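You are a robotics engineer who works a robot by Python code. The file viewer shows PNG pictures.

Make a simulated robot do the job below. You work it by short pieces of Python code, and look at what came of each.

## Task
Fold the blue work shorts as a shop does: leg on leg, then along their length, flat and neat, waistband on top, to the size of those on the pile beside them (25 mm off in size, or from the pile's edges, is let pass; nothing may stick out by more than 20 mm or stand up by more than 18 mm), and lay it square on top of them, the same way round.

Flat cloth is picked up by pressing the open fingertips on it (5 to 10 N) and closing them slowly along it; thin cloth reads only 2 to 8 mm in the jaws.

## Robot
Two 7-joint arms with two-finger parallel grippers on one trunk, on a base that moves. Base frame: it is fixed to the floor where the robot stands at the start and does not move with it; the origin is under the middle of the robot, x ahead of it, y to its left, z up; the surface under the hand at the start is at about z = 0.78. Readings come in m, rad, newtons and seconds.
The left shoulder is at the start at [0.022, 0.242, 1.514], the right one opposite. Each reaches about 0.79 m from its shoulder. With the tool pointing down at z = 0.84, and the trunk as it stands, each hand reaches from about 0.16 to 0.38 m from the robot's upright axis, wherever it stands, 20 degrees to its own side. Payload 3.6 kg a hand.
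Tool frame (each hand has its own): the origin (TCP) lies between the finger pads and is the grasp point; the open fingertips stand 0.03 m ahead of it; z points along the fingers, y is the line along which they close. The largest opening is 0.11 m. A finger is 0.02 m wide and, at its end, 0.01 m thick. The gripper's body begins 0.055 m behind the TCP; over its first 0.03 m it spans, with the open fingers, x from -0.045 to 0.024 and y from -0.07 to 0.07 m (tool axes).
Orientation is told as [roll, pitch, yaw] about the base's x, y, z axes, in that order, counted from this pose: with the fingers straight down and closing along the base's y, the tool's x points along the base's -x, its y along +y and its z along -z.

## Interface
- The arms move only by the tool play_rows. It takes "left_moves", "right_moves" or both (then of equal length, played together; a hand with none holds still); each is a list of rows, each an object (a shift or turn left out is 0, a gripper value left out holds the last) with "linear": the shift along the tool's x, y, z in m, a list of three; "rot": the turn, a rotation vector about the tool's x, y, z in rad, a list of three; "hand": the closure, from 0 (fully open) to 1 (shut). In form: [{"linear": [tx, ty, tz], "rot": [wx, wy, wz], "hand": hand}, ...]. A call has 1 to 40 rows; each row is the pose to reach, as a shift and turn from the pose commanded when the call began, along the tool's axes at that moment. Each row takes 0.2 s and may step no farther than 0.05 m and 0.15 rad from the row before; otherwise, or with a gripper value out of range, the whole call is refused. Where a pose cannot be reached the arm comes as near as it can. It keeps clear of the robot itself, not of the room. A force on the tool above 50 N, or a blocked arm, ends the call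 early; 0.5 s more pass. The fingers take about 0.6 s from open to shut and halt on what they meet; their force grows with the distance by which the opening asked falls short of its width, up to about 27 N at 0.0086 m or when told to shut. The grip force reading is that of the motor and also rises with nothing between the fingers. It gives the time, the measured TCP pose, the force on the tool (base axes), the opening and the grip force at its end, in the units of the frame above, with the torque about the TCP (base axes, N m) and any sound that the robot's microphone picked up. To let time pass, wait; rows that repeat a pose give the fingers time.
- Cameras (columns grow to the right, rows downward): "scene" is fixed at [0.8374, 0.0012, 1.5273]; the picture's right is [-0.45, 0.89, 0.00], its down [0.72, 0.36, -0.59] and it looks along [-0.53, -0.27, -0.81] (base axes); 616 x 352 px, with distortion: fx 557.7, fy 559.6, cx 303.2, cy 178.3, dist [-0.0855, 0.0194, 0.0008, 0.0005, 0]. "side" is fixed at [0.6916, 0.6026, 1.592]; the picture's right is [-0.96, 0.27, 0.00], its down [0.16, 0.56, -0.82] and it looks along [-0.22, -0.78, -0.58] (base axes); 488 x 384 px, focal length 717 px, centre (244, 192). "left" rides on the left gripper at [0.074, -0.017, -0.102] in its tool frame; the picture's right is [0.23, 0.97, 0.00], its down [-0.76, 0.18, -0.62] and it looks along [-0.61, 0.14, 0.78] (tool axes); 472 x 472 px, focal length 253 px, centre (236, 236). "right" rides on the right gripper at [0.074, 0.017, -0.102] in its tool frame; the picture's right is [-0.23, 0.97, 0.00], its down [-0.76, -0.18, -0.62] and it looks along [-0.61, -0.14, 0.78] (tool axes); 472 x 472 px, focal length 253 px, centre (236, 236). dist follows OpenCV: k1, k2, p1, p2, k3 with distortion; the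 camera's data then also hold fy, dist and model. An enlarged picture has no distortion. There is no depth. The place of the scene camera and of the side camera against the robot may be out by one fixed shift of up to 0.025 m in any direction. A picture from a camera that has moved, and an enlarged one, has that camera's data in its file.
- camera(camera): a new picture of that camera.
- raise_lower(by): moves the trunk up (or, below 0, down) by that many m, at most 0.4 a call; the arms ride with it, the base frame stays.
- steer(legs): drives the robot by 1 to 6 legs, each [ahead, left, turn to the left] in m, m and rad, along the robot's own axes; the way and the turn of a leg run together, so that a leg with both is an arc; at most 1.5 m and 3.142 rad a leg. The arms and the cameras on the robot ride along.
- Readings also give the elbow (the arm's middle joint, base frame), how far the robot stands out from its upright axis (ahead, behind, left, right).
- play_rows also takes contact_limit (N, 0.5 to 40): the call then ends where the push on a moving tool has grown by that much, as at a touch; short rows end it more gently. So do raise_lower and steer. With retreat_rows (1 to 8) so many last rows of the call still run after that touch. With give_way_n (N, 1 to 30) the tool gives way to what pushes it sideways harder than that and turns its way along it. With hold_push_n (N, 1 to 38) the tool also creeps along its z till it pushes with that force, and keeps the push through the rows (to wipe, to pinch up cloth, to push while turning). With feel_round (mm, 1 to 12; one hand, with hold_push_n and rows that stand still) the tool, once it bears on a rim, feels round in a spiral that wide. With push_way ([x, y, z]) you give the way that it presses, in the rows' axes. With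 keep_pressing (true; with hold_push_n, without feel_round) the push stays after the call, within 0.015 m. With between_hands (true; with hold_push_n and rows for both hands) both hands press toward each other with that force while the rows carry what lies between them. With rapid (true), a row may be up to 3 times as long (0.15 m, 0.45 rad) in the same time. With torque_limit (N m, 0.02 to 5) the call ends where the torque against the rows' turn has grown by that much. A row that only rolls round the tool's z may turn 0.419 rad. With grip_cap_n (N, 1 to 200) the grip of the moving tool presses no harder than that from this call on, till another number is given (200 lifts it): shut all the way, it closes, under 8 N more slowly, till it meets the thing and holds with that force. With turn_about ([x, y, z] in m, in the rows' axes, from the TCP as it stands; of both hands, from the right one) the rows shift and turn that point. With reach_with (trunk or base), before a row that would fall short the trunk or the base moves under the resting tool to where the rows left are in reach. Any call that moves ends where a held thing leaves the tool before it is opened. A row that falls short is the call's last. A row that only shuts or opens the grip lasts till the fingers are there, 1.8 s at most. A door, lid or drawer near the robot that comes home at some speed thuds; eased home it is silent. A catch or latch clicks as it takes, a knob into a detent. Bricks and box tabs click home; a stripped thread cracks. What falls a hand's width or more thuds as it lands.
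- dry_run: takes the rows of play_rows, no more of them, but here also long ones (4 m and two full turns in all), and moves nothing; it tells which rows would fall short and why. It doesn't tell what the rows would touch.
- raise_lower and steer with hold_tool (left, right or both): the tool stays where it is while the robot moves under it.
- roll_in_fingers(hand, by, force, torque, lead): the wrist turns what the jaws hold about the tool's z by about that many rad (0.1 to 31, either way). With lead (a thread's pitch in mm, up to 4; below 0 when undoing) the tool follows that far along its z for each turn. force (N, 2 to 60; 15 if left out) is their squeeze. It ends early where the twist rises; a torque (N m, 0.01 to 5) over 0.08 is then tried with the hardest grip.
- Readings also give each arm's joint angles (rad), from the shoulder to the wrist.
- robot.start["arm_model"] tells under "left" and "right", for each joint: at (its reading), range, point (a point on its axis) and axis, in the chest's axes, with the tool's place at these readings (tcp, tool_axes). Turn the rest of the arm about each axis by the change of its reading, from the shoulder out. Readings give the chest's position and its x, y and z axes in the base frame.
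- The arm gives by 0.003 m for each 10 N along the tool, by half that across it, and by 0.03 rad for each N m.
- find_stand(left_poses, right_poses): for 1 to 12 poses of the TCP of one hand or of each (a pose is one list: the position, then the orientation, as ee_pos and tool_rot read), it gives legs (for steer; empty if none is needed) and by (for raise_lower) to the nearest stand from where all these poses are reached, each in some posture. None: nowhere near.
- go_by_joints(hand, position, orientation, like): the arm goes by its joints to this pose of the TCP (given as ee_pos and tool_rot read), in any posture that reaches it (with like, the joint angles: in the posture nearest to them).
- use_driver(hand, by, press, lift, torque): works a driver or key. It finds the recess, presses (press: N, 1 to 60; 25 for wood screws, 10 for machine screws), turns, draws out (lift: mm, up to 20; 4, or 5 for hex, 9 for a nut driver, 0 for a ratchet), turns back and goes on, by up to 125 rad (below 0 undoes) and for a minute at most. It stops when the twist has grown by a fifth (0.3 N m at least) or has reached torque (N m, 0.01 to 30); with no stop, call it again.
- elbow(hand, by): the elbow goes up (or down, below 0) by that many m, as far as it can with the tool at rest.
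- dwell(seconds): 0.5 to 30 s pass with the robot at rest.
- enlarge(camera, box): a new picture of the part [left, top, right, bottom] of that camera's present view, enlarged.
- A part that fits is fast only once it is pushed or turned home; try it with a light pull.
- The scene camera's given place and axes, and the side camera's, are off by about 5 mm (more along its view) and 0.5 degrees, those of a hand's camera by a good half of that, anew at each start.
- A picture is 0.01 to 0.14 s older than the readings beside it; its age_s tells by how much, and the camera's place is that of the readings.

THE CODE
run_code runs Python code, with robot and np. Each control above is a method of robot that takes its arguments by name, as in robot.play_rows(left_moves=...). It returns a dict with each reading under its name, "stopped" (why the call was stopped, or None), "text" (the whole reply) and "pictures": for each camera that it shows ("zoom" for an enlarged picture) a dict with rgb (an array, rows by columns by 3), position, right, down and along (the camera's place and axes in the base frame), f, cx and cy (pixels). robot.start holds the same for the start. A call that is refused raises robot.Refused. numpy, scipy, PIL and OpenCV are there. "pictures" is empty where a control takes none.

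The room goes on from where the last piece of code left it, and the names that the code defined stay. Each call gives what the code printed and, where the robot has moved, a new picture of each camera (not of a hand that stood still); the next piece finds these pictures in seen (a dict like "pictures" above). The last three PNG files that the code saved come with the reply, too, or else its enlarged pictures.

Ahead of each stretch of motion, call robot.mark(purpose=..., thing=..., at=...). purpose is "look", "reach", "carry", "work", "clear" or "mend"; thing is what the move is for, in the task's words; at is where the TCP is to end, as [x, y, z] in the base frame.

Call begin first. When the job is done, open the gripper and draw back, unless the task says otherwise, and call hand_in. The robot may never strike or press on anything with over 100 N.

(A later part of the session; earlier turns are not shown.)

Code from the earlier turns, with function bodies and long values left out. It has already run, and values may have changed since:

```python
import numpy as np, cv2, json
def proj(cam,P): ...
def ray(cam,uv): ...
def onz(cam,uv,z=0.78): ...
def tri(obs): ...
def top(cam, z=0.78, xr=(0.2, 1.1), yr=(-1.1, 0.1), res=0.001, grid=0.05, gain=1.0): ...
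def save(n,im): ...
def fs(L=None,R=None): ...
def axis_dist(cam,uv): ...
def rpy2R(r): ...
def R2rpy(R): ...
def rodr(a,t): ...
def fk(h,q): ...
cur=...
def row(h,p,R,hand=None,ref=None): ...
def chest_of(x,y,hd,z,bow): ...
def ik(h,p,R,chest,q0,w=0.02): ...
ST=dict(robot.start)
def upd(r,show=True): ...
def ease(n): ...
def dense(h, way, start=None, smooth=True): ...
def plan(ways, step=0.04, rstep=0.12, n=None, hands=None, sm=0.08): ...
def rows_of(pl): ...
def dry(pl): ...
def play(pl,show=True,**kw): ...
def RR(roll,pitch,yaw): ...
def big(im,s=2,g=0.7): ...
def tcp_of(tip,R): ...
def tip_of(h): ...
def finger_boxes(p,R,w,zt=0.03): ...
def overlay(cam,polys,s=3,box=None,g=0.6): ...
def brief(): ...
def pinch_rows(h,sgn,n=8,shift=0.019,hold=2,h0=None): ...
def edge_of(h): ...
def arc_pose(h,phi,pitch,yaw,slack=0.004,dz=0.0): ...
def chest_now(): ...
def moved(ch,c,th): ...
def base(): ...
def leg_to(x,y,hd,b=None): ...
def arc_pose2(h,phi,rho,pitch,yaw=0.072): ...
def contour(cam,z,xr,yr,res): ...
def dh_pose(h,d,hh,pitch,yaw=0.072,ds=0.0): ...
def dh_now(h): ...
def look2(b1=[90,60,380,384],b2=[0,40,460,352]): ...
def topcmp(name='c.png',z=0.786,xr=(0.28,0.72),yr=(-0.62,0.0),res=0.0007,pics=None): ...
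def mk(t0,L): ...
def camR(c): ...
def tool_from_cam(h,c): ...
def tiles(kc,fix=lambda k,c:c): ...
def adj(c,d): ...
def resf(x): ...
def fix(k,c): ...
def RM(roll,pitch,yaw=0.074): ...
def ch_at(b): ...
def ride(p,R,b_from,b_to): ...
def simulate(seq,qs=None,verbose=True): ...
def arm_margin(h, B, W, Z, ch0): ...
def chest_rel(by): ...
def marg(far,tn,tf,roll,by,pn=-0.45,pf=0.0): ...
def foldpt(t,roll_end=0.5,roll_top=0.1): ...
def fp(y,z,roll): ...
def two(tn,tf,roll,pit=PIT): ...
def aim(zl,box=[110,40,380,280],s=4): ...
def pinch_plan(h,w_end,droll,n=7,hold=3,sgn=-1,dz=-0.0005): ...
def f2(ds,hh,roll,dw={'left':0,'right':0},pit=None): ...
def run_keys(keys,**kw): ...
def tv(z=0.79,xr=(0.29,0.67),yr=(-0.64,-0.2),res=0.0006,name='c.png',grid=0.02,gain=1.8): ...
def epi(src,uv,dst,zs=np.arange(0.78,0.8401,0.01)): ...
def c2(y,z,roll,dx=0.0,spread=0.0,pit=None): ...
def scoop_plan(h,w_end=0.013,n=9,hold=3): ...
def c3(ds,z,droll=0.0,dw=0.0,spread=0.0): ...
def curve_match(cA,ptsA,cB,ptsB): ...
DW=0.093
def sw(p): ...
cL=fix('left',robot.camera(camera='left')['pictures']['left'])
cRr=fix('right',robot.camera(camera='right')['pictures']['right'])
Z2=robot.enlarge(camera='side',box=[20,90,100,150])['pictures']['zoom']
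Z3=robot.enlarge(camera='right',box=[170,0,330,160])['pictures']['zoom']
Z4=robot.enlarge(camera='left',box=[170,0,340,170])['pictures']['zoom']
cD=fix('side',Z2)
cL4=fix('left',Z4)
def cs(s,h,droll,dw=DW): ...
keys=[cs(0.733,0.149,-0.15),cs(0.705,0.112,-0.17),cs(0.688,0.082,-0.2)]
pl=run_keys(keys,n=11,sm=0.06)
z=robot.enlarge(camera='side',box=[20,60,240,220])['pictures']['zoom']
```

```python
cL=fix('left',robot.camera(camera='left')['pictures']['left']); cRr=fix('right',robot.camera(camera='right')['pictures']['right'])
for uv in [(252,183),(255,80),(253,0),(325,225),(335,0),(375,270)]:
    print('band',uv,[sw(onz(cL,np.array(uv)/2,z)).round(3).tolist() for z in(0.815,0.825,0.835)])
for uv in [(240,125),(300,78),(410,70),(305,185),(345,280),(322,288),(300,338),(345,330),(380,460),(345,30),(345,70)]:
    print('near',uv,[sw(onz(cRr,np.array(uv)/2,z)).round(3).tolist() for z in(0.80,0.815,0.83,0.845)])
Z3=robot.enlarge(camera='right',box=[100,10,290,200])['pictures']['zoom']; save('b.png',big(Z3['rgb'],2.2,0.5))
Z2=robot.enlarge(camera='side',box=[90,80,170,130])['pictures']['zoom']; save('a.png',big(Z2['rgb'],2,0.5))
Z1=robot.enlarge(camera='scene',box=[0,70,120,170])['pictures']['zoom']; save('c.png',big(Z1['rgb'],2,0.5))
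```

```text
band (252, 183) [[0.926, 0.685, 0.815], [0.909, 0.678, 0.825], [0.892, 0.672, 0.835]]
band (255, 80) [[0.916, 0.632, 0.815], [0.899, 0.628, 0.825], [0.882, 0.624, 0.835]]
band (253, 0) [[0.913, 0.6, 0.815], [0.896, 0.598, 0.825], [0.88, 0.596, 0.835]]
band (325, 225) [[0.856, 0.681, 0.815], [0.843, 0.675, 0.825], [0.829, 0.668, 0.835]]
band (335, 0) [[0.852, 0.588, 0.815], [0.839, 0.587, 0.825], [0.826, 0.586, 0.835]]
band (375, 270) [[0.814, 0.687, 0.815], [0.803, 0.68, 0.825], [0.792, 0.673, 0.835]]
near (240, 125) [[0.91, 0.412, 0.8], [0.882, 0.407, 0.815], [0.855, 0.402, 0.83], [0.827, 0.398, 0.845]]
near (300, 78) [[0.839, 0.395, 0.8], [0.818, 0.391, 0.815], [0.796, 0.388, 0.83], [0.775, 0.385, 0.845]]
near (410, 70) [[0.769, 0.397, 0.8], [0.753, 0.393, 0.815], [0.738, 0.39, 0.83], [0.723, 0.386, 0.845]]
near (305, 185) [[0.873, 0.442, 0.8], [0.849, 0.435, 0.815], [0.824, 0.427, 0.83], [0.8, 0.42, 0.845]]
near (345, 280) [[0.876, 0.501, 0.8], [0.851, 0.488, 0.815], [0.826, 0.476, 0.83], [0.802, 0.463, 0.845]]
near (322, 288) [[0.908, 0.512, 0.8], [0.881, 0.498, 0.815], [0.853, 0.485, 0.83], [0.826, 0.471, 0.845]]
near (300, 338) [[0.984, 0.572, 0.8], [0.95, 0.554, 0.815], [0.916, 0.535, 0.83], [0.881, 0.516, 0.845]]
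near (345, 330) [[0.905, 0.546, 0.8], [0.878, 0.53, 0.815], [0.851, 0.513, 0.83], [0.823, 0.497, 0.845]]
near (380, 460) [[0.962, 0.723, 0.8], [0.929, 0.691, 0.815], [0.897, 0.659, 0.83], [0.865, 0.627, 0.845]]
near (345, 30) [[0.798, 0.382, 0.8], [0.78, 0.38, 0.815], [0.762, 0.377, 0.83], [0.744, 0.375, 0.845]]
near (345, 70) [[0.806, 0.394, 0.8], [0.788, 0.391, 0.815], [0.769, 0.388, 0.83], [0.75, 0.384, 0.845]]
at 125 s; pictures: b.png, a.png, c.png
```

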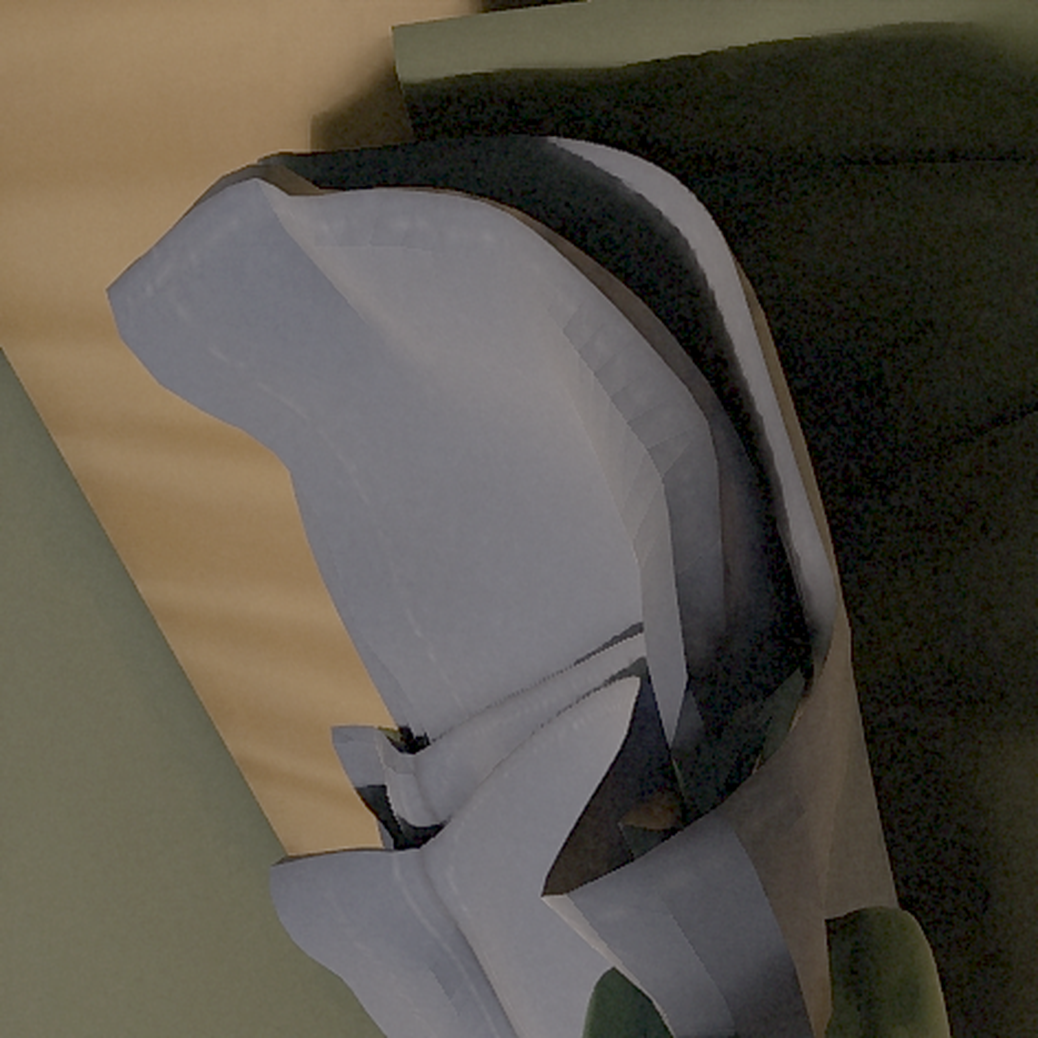

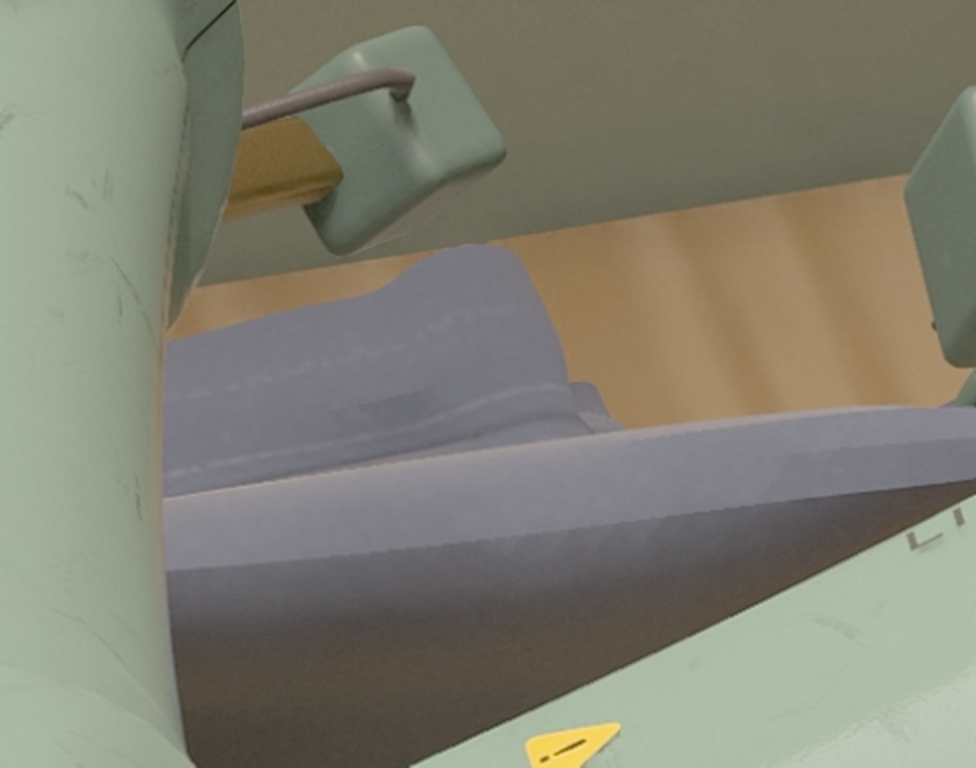

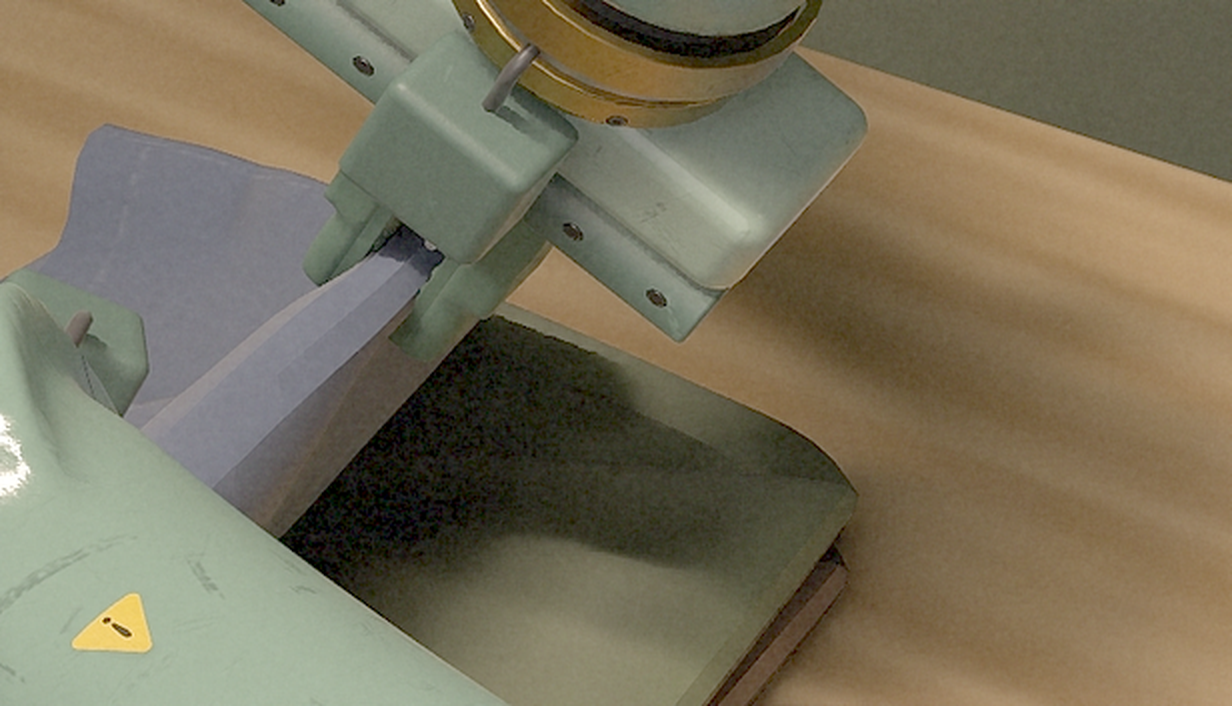

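```python
cR3=fix('right',Z3); cD=fix('side',Z2); cS=fix('scene',Z1)
def T(*obs):
    p,e=tri([(c,np.array(uv,float)/k) for c,uv,k in obs]); return sw(p).round(3),np.round(e,4)
print('hem corner',T((cR3,(108,290),2.2),(cS,(105,125),2)))
print('hem kink',T((cR3,(288,468),2.2),(cS,(58,250),2)))
print('band top corner',T((cR3,(272,865),2.2),(cD,(510,250),2)))
print('band seam corner',T((cR3,(425,850),2.2),(cD,(568,398),2)))
print('lower band corner',T((cR3,(332,728),2.2),(cD,(592,383),2)))
for uv in [(165,345),(260,320),(365,295),(450,250)]:
    print(uv,[sw(onz(cD,np.array(uv)/2,z)).round(3).tolist() for z in(0.82,0.83,0.84,0.85)])
cD_=cD
curve_match(cD,[(165,345),(260,320),(365,295)],cL,[(252,183),(255,80),(253,0)])
```

```text
hem corner (array([0.836, 0.4  , 0.839]), array([0.0011, 0.0011]))
hem kink (array([0.831, 0.432, 0.826]), array([0.0008, 0.0008]))
band top corner (array([0.861, 0.504, 0.854]), array([0.0003, 0.0003]))
band seam corner (array([0.825, 0.502, 0.84 ]), array([0.0019, 0.0019]))
lower band corner (array([0.867, 0.49 , 0.822]), array([0.0002, 0.0002]))
(165, 345) [[0.911, 0.561, 0.82], [0.892, 0.563, 0.83], [0.873, 0.565, 0.84], [0.854, 0.568, 0.85]]
(260, 320) [[0.915, 0.542, 0.82], [0.896, 0.545, 0.83], [0.877, 0.547, 0.84], [0.858, 0.55, 0.85]]
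(365, 295) [[0.918, 0.522, 0.82], [0.899, 0.525, 0.83], [0.88, 0.528, 0.84], [0.861, 0.53, 0.85]]
(450, 250) [[0.93, 0.504, 0.82], [0.911, 0.507, 0.83], [0.892, 0.51, 0.84], [0.873, 0.513, 0.85]]
(165, 345) [ 0.628 -0.718  0.906] 0.0035 [253.   0.]
(260, 320) [ 0.617 -0.658  0.941] 0.0048 [253.   0.]
(365, 295) [ 0.605 -0.599  0.976] 0.0062 [253.   0.]
at 125 s; pictures: none, as the robot has not moved
```

```python
keys=[cs(0.667,0.079,-0.2),cs(0.654,0.055,-0.21),cs(0.646,0.030,-0.22)]
pl=run_keys(keys,n=9,sm=0.06); print(dry(pl))
play(pl,show=False); brief()
for k in ['left','right']:
    c=robot.camera(camera=k)['pictures'][k]; save(k+'_now.png',big(c['rgb'],2,0.5))
z=robot.enlarge(camera='side',box=[20,60,240,220])['pictures']['zoom']; save('a.png',big(z['rgb'],2.4,0.5))
```

```text
every row is in reach
left tip [ 0.6931 -0.603   0.84  ] rot [-0.721, -0.098, 0.134] F [-0.2, -1.8, -1.2] w 0.0081 gf 25.6 elbow [0.6569, -0.1729, 1.0371]
right tip [ 0.4952 -0.6074  0.8409] rot [-0.728, -0.136, 0.187] F [0.9, -0.6, -0.2] w 0.0119 gf 27.3 elbow [0.3651, -0.727, 1.1029]
t 126.8 stopped None base [0.1691, -0.3725, -0.665]
at 127 s; pictures: scene, right, left, side, left_now.png, right_now.png, a.png
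```

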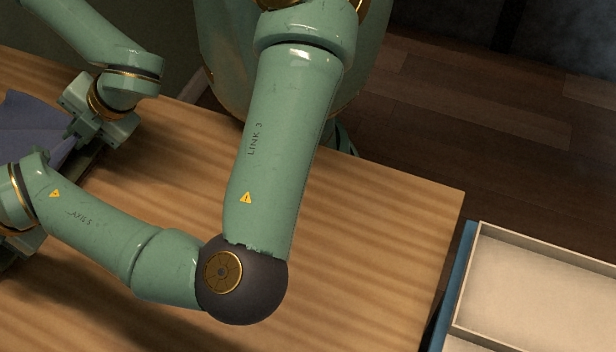

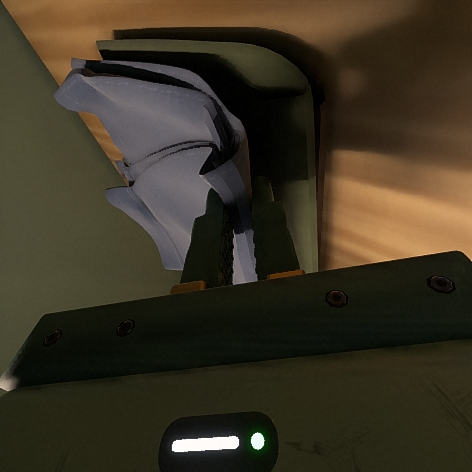

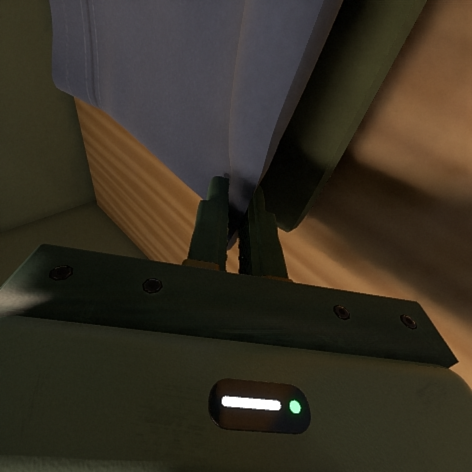

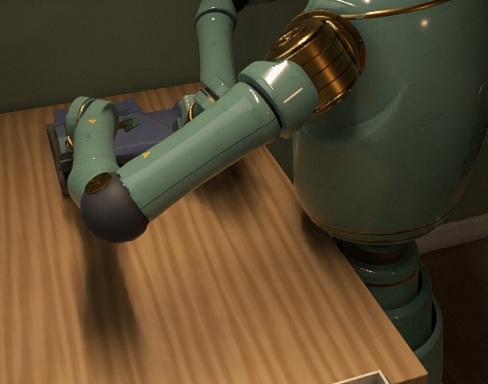

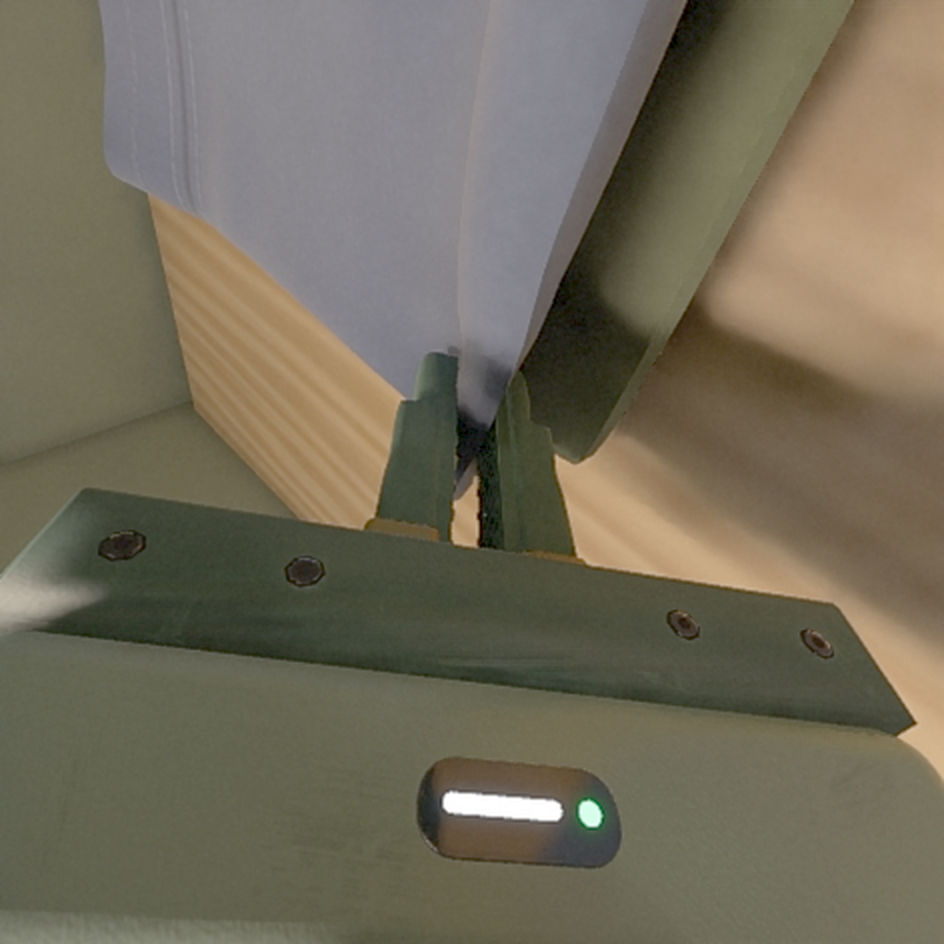

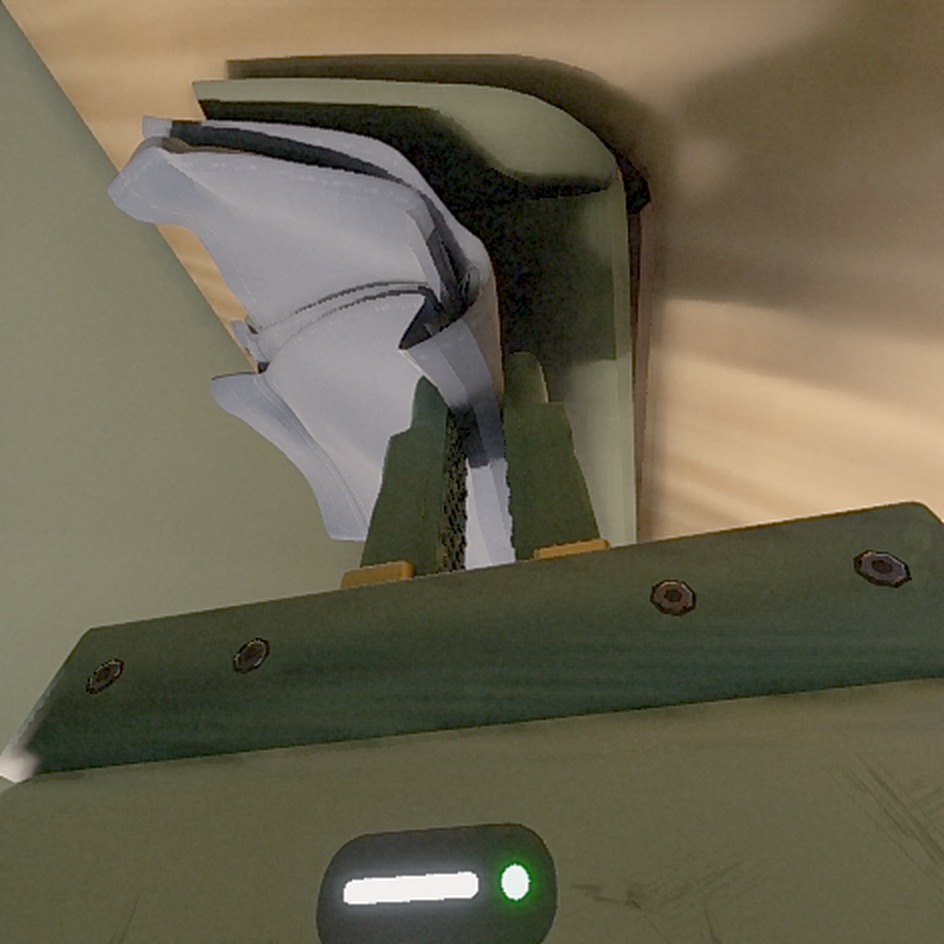

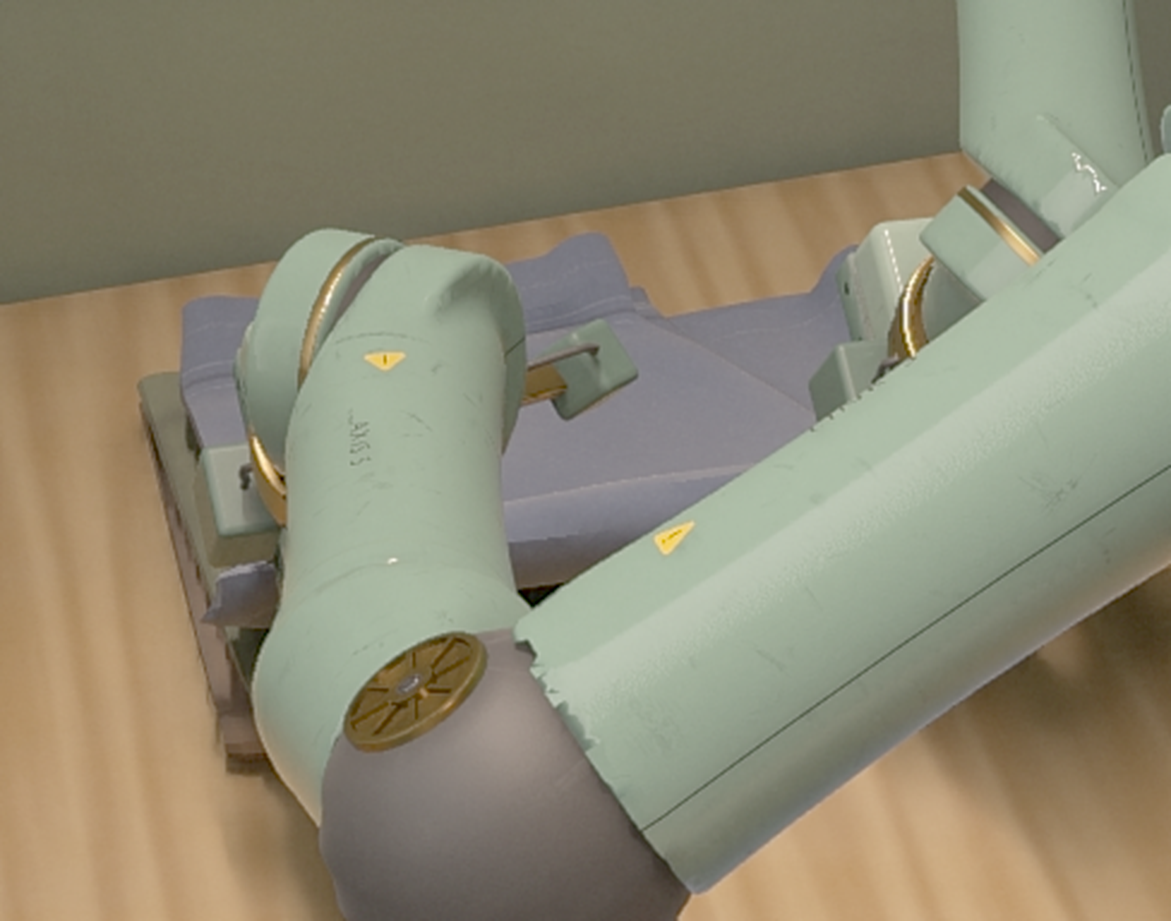

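```python
Z3=robot.enlarge(camera='right',box=[40,20,300,280])['pictures']['zoom']; save('b.png',big(Z3['rgb'],2.2,0.5))
Z2=robot.enlarge(camera='side',box=[35,90,195,190])['pictures']['zoom']; save('a.png',big(Z2['rgb'],2.4,0.5))
Z1=robot.enlarge(camera='scene',box=[0,75,130,185])['pictures']['zoom']; save('c.png',big(Z1['rgb'],2,0.5))
cR3=fix('right',Z3); cD=fix('side',Z2); cS=fix('scene',Z1); cL=fix('left',robot.camera(camera='left')['pictures']['left'])
```

```text
at 127 s; pictures: b.png, a.png, c.png
```

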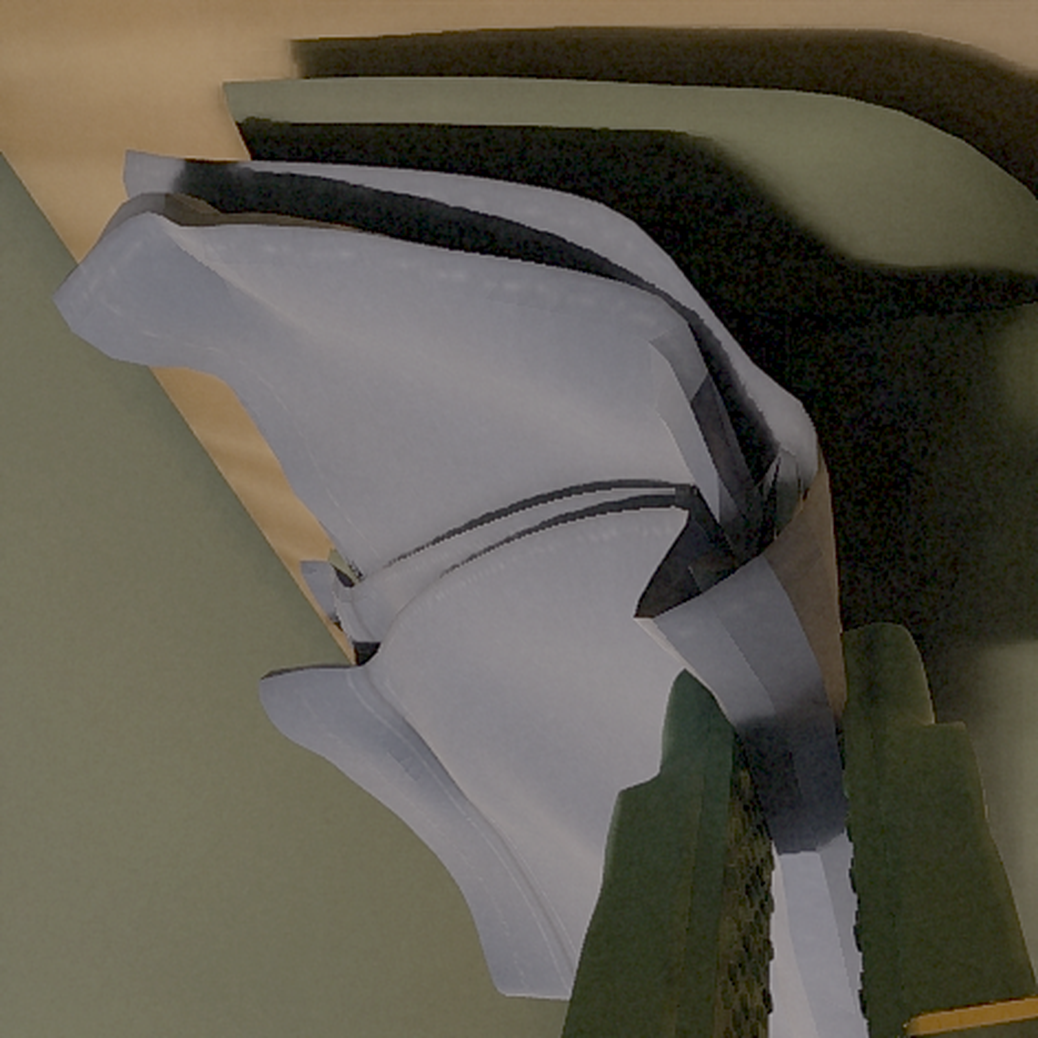

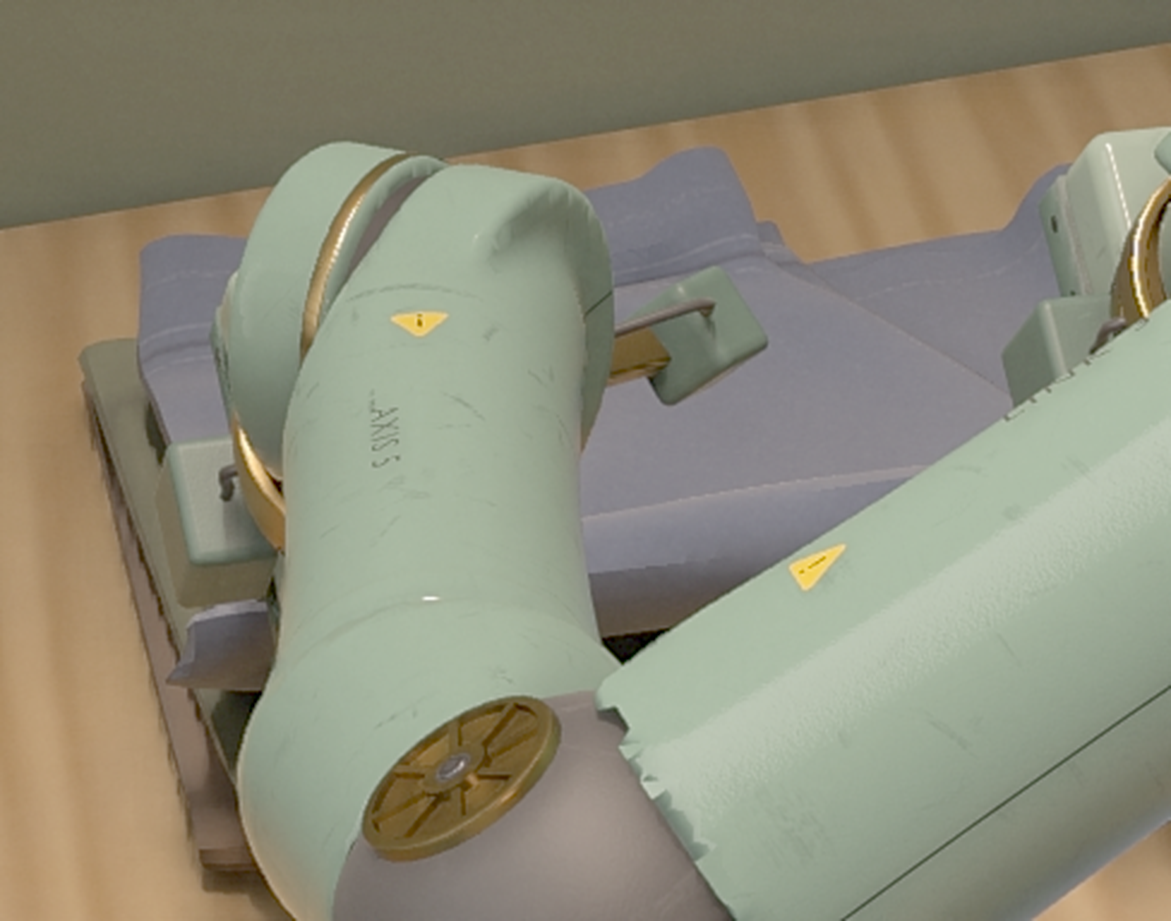

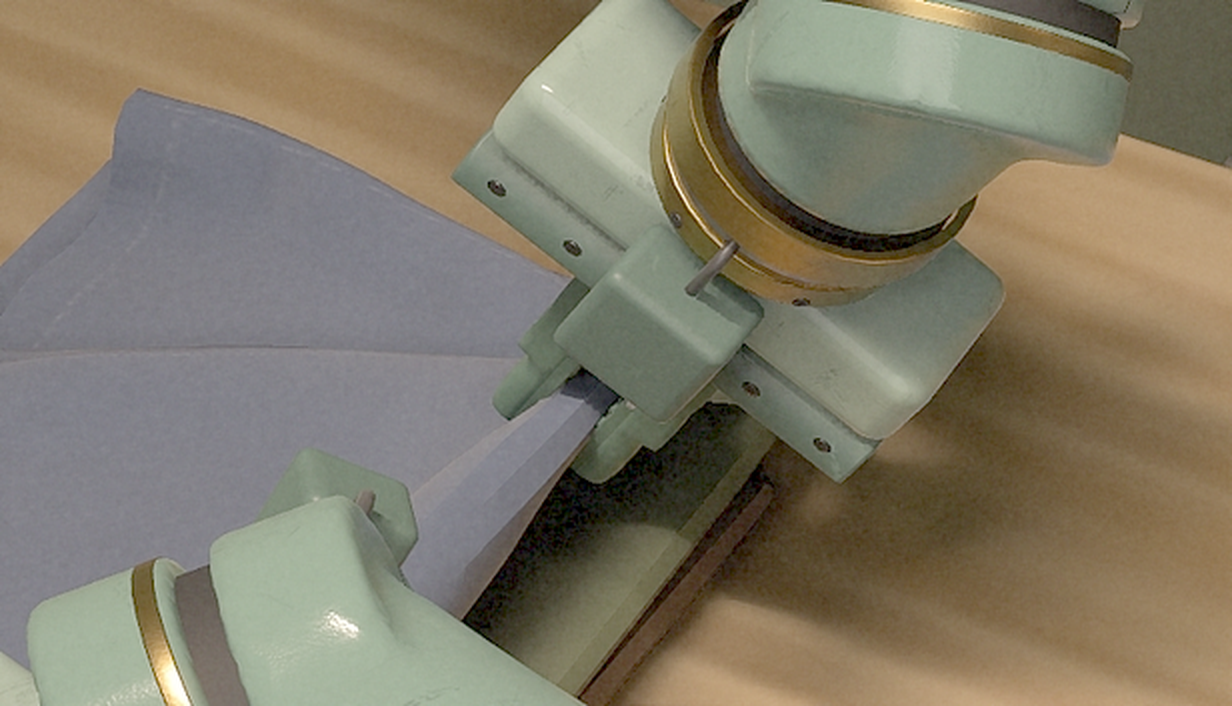

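```python
print('hem corner',T((cR3,(54,298),2.2),(cS,(138,90),2)))
print('hem kink',T((cR3,(232,382),2.2),(cS,(110,160),2),(cD,(1005,228),2.4)))
print('band top near corner',T((cR3,(261,680),2.2),(cD,(718,150),2.4)))
print('band near seam',T((cR3,(370,668),2.2),(cD,(758,240),2.4)))
print('band far corner',T((cR3,(500,993),2.2),(cD,(145,245),2.4),(cL,(110,172),2)))
print('band far seam',T((cD,(140,355),2.4),(cL,(190,210),2)))
print('lower band corner',T((cR3,(302,562),2.2),(cD,(775,222),2.4)))
for n,uv in [('outer hem corner',(127,152)),('outer edge',(450,175)),('outer edge',(610,205)),('outer edge',(805,405)),('inner edge',(450,248)),('inner edge',(660,295)),('olive corner',(223,84)),('olive edge',(850,97))]:
    print(n,[sw(onz(cR3,np.array(uv)/2.2,z)).round(3).tolist() for z in(0.80,0.81,0.82,0.83)])
curve_match(cS,[(250,120),(350,165),(450,220),(560,275)],cR3,np.array([(165,225),(300,228),(450,248),(570,270),(660,295),(700,340)])*2/2.2)
print('crotch',[sw(onz(cD,np.array((168,682))/2.4,z)).round(3).tolist() for z in(0.82,0.83,0.84)])
for uv in [(230,230),(300,300),(400,395)]:
    print('crease',[sw(onz(cL,np.array(uv)/2,z)).round(3).tolist() for z in(0.815,0.825,0.835)])
```

```text
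hem corner (array([0.814, 0.403, 0.848]), array([0.0011, 0.0011]))
hem kink (array([0.81 , 0.426, 0.833]), array([0.0055, 0.0066, 0.0013]))
band top near corner (array([0.84 , 0.505, 0.857]), array([0.0004, 0.0004]))
band near seam (array([0.807, 0.502, 0.841]), array([0.002, 0.002]))
band far corner (array([0.842, 0.668, 0.856]), array([0.0039, 0.0048, 0.007 ]))
band far seam (array([0.84 , 0.679, 0.823]), array([0.0018, 0.0018]))
lower band corner (array([0.849, 0.489, 0.825]), array([0.0003, 0.0003]))
outer hem corner [[0.865, 0.393, 0.8], [0.839, 0.39, 0.81], [0.812, 0.387, 0.82], [0.785, 0.384, 0.83]]
outer edge [[0.735, 0.399, 0.8], [0.72, 0.395, 0.81], [0.704, 0.392, 0.82], [0.688, 0.388, 0.83]]
outer edge [[0.695, 0.403, 0.8], [0.683, 0.399, 0.81], [0.671, 0.395, 0.82], [0.658, 0.391, 0.83]]
outer edge [[0.663, 0.431, 0.8], [0.653, 0.425, 0.81], [0.644, 0.419, 0.82], [0.634, 0.413, 0.83]]
inner edge [[0.745, 0.411, 0.8], [0.728, 0.406, 0.81], [0.712, 0.402, 0.82], [0.696, 0.397, 0.83]]
inner edge [[0.69, 0.416, 0.8], [0.678, 0.411, 0.81], [0.666, 0.406, 0.82], [0.654, 0.401, 0.83]]
olive corner [[0.8, 0.382, 0.8], [0.779, 0.38, 0.81], [0.758, 0.378, 0.82], [0.737, 0.376, 0.83]]
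olive edge [[0.645, 0.391, 0.8], [0.637, 0.388, 0.81], [0.629, 0.385, 0.82], [0.621, 0.382, 0.83]]
(250, 120) [ 0.445 -0.762  0.832] 0.0028 [150. 205.]
(350, 165) [ 0.443 -0.729  0.832] 0.0 [210. 206.]
(450, 220) [ 0.444 -0.695  0.827] 0.0 [335. 216.]
(560, 275) [ 0.445 -0.657  0.824] 0.0 [492. 241.]
crotch [[0.665, 0.694, 0.82], [0.65, 0.694, 0.83], [0.634, 0.695, 0.84]]
crease [[0.821, 0.681, 0.815], [0.802, 0.672, 0.825], [0.782, 0.662, 0.835]]
crease [[0.764, 0.689, 0.815], [0.749, 0.679, 0.825], [0.734, 0.669, 0.835]]
crease [[0.694, 0.696, 0.815], [0.685, 0.685, 0.825], [0.675, 0.675, 0.835]]
at 127 s; pictures: none, as the robot has not moved
```

```python
kA=cs(0.642,0.020,-0.38)
pl=run_keys([kA],n=3,sm=0.0)
def shift(k,dy=0,dz=0):
    return {h:(p+R@np.array([0,dy,dz]),R) for h,(p,R) in k.items()}
# open with the lower finger staying where it is
for f,hd in [(0.35,0.84),(0.7,0.74),(1.0,0.64)]:
    k=shift(kA,dy=-0.013*f,dz=-0.002*f)
    for h in k: pl[h].append((k[h][0],k[h][1],hd))
kB=shift(kA,dy=-0.013,dz=-0.002)
print([ (kB[h][0]-kA[h][0]).round(4) for h in kB])
kC=shift(kA,dy=-0.014,dz=-0.045)
kD=cs(0.63,0.12,-0.2); kE=cs(0.79,0.225,0.12)
sv=dict(cur)
for h in kB: cur[h]=kB[h]
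p2=run_keys([kC,kD,kE],n=16,sm=0.08)
cur.update(sv)
for h in pl: pl[h]+=[(p,R,0.64) for p,R,_ in p2[h]]
print(dry(pl))
for (p,R,hd) in pl['left']: print(sw(p+0.03*R[:,2]).round(3),hd)
b=np.r_[base(),-0.345]
simulate([('now',b,cur),('A',b,kA),('C',b,kC),('D',b,kD),('E',b,kE)]);
```

```text
[array([ 0.0001, -0.0068,  0.0113]), array([ 0.0001, -0.0068,  0.0113])]
every row is in reach
[0.646 0.653 0.837] None
[0.644 0.653 0.833] None
[0.643 0.653 0.83 ] None
[0.645 0.652 0.834] 0.84
[0.647 0.652 0.838] 0.74
[0.65  0.652 0.842] 0.64
[0.643 0.651 0.847] 0.64
[0.634 0.65  0.856] 0.64
[0.626 0.649 0.867] 0.64
[0.622 0.649 0.883] 0.64
[0.625 0.65  0.902] 0.64
[0.632 0.652 0.922] 0.64
[0.646 0.652 0.94 ] 0.64
[0.667 0.652 0.954] 0.64
[0.688 0.652 0.968] 0.64
[0.709 0.652 0.981] 0.64
[0.728 0.652 0.994] 0.64
[0.746 0.652 1.005] 0.64
[0.761 0.652 1.016] 0.64
[0.774 0.651 1.024] 0.64
[0.784 0.651 1.031] 0.64
[0.791 0.651 1.035] 0.64
now   left  err 0.0000 dist 0.397 elbow [ 0.66 -0.17  1.04] ymin -0.17 zmin 1.04 wrist(chest) [ 0.4   0.23 -0.1 ] q [ 1.08  0.85 -1.27  1.9   1.06 -0.97  2.14]
now   right err 0.0000 dist 0.426 elbow [ 0.36 -0.73  1.1 ] ymin -0.73 zmin 1.10 wrist(chest) [ 0.24  0.1  -0.13] q [ 1.55 -0.19 -1.98  1.77  1.86 -2.42  2.16]
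A     left  err 0.0000 dist 0.396 elbow [ 0.64 -0.15  1.02] ymin -0.17 zmin 1.02 wrist(chest) [ 0.39  0.25 -0.14] q [ 0.94  0.9  -1.22  1.9   0.85 -0.7   2.11]
A     right err 0.0000 dist 0.450 elbow [ 0.38 -0.69  1.11] ymin -0.72 zmin 1.10 wrist(chest) [ 0.23  0.12 -0.17] q [ 1.57 -0.33 -2.12  1.65  1.96 -2.48  2.27]
C     left  err 0.0000 dist 0.360 elbow [ 0.64 -0.12  1.05] ymin -0.14 zmin 1.02 wrist(chest) [ 0.36  0.27 -0.1 ] q [ 0.97  1.02 -1.2   2.06  0.92 -0.77  2.16]
C     right err 0.0000 dist 0.437 elbow [ 0.38 -0.68  1.12] ymin -0.68 zmin 1.11 wrist(chest) [ 0.2   0.13 -0.13] q [ 1.62 -0.37 -2.03  1.71  2.22 -2.71  2.49]
D     left  err 0.0000 dist 0.360 elbow [ 0.67 -0.16  1.08] ymin -0.16 zmin 1.05 wrist(chest) [ 0.38  0.24 -0.01] q [ 1.25  0.94 -1.23  2.06  1.32 -1.18  2.22]
D     right err 0.0000 dist 0.405 elbow [ 0.37 -0.73  1.15] ymin -0.73 zmin 1.13 wrist(chest) [ 0.22  0.11 -0.04] q [ 1.7  -0.19 -1.78  1.87  2.28 -2.71  2.38]
E     left  err 0.0001 dist 0.529 elbow [ 0.65 -0.39  1.17] ymin -0.39 zmin 1.09 wrist(chest) [0.5  0.08 0.15] q [ 1.73  0.24 -1.31  1.19  1.84 -1.73  2.21]
E     right err 0.0000 dist 0.389 elbow [ 0.27 -0.86  1.13] ymin -0.86 zmin 1.13 wrist(chest) [ 0.34 -0.06  0.12] q [ 1.59  0.36 -1.18  1.93  2.37 -2.82  1.86]
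at 127 s; pictures: scene, side
```

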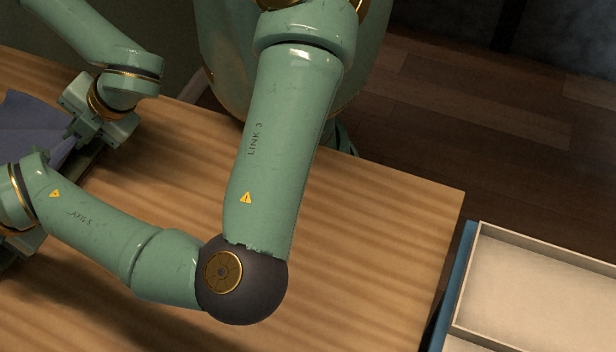

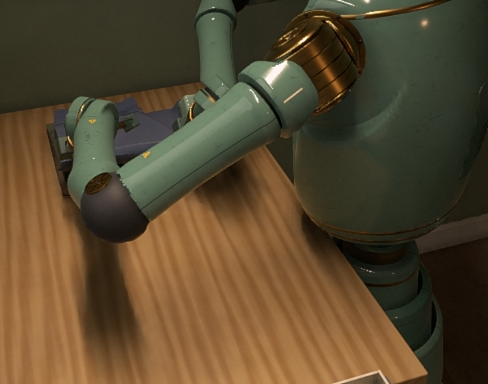

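```python
p1={h:pl[h][:6] for h in pl}; p2={h:pl[h][6:] for h in pl}
play(p1,show=False); brief()
if min(ST['left_gripper_width'],ST['right_gripper_width'])>0.03 and ST['stopped'] is None:
    robot.mark(purpose='clear',thing='blue work shorts',at=[float(v) for v in kE['left'][0].round(3)])
    play(p2,show=False); brief()
for k in ['left','right']:
    c=robot.camera(camera=k)['pictures'][k]; save(k+'_now.png',big(c['rgb'],2,0.5))
z=robot.enlarge(camera='side',box=[30,80,230,210])['pictures']['zoom']; save('a.png',big(z['rgb'],2.4,0.5))
```

```text
left tip [ 0.6929 -0.6059  0.8418] rot [-0.885, -0.086, 0.155] F [0.9, -1.3, -1.4] w 0.04 gf 0.0 elbow [0.644, -0.1529, 1.0228]
right tip [ 0.4948 -0.6105  0.8419] rot [-0.89, -0.112, 0.199] F [-0.2, 0.1, -0.4] w 0.0401 gf 0.3 elbow [0.3798, -0.691, 1.119]
t 129.0 stopped None base [0.1691, -0.3725, -0.665]
left tip [ 0.7017 -0.7469  1.0355] rot [-0.38, -0.115, 0.101] F [0.1, -0.5, -1.1] w 0.04 gf 0.2 elbow [0.6509, -0.385, 1.1751]
right tip [ 0.5036 -0.7518  1.0357] rot [-0.387, -0.169, 0.127] F [0.1, 0.1, 0.0] w 0.0401 gf 0.1 elbow [0.255, -0.872, 1.1841]
t 132.8 stopped None base [0.1691, -0.3725, -0.665]
at 133 s; pictures: scene, right, left, side, left_now.png, right_now.png, a.png
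```

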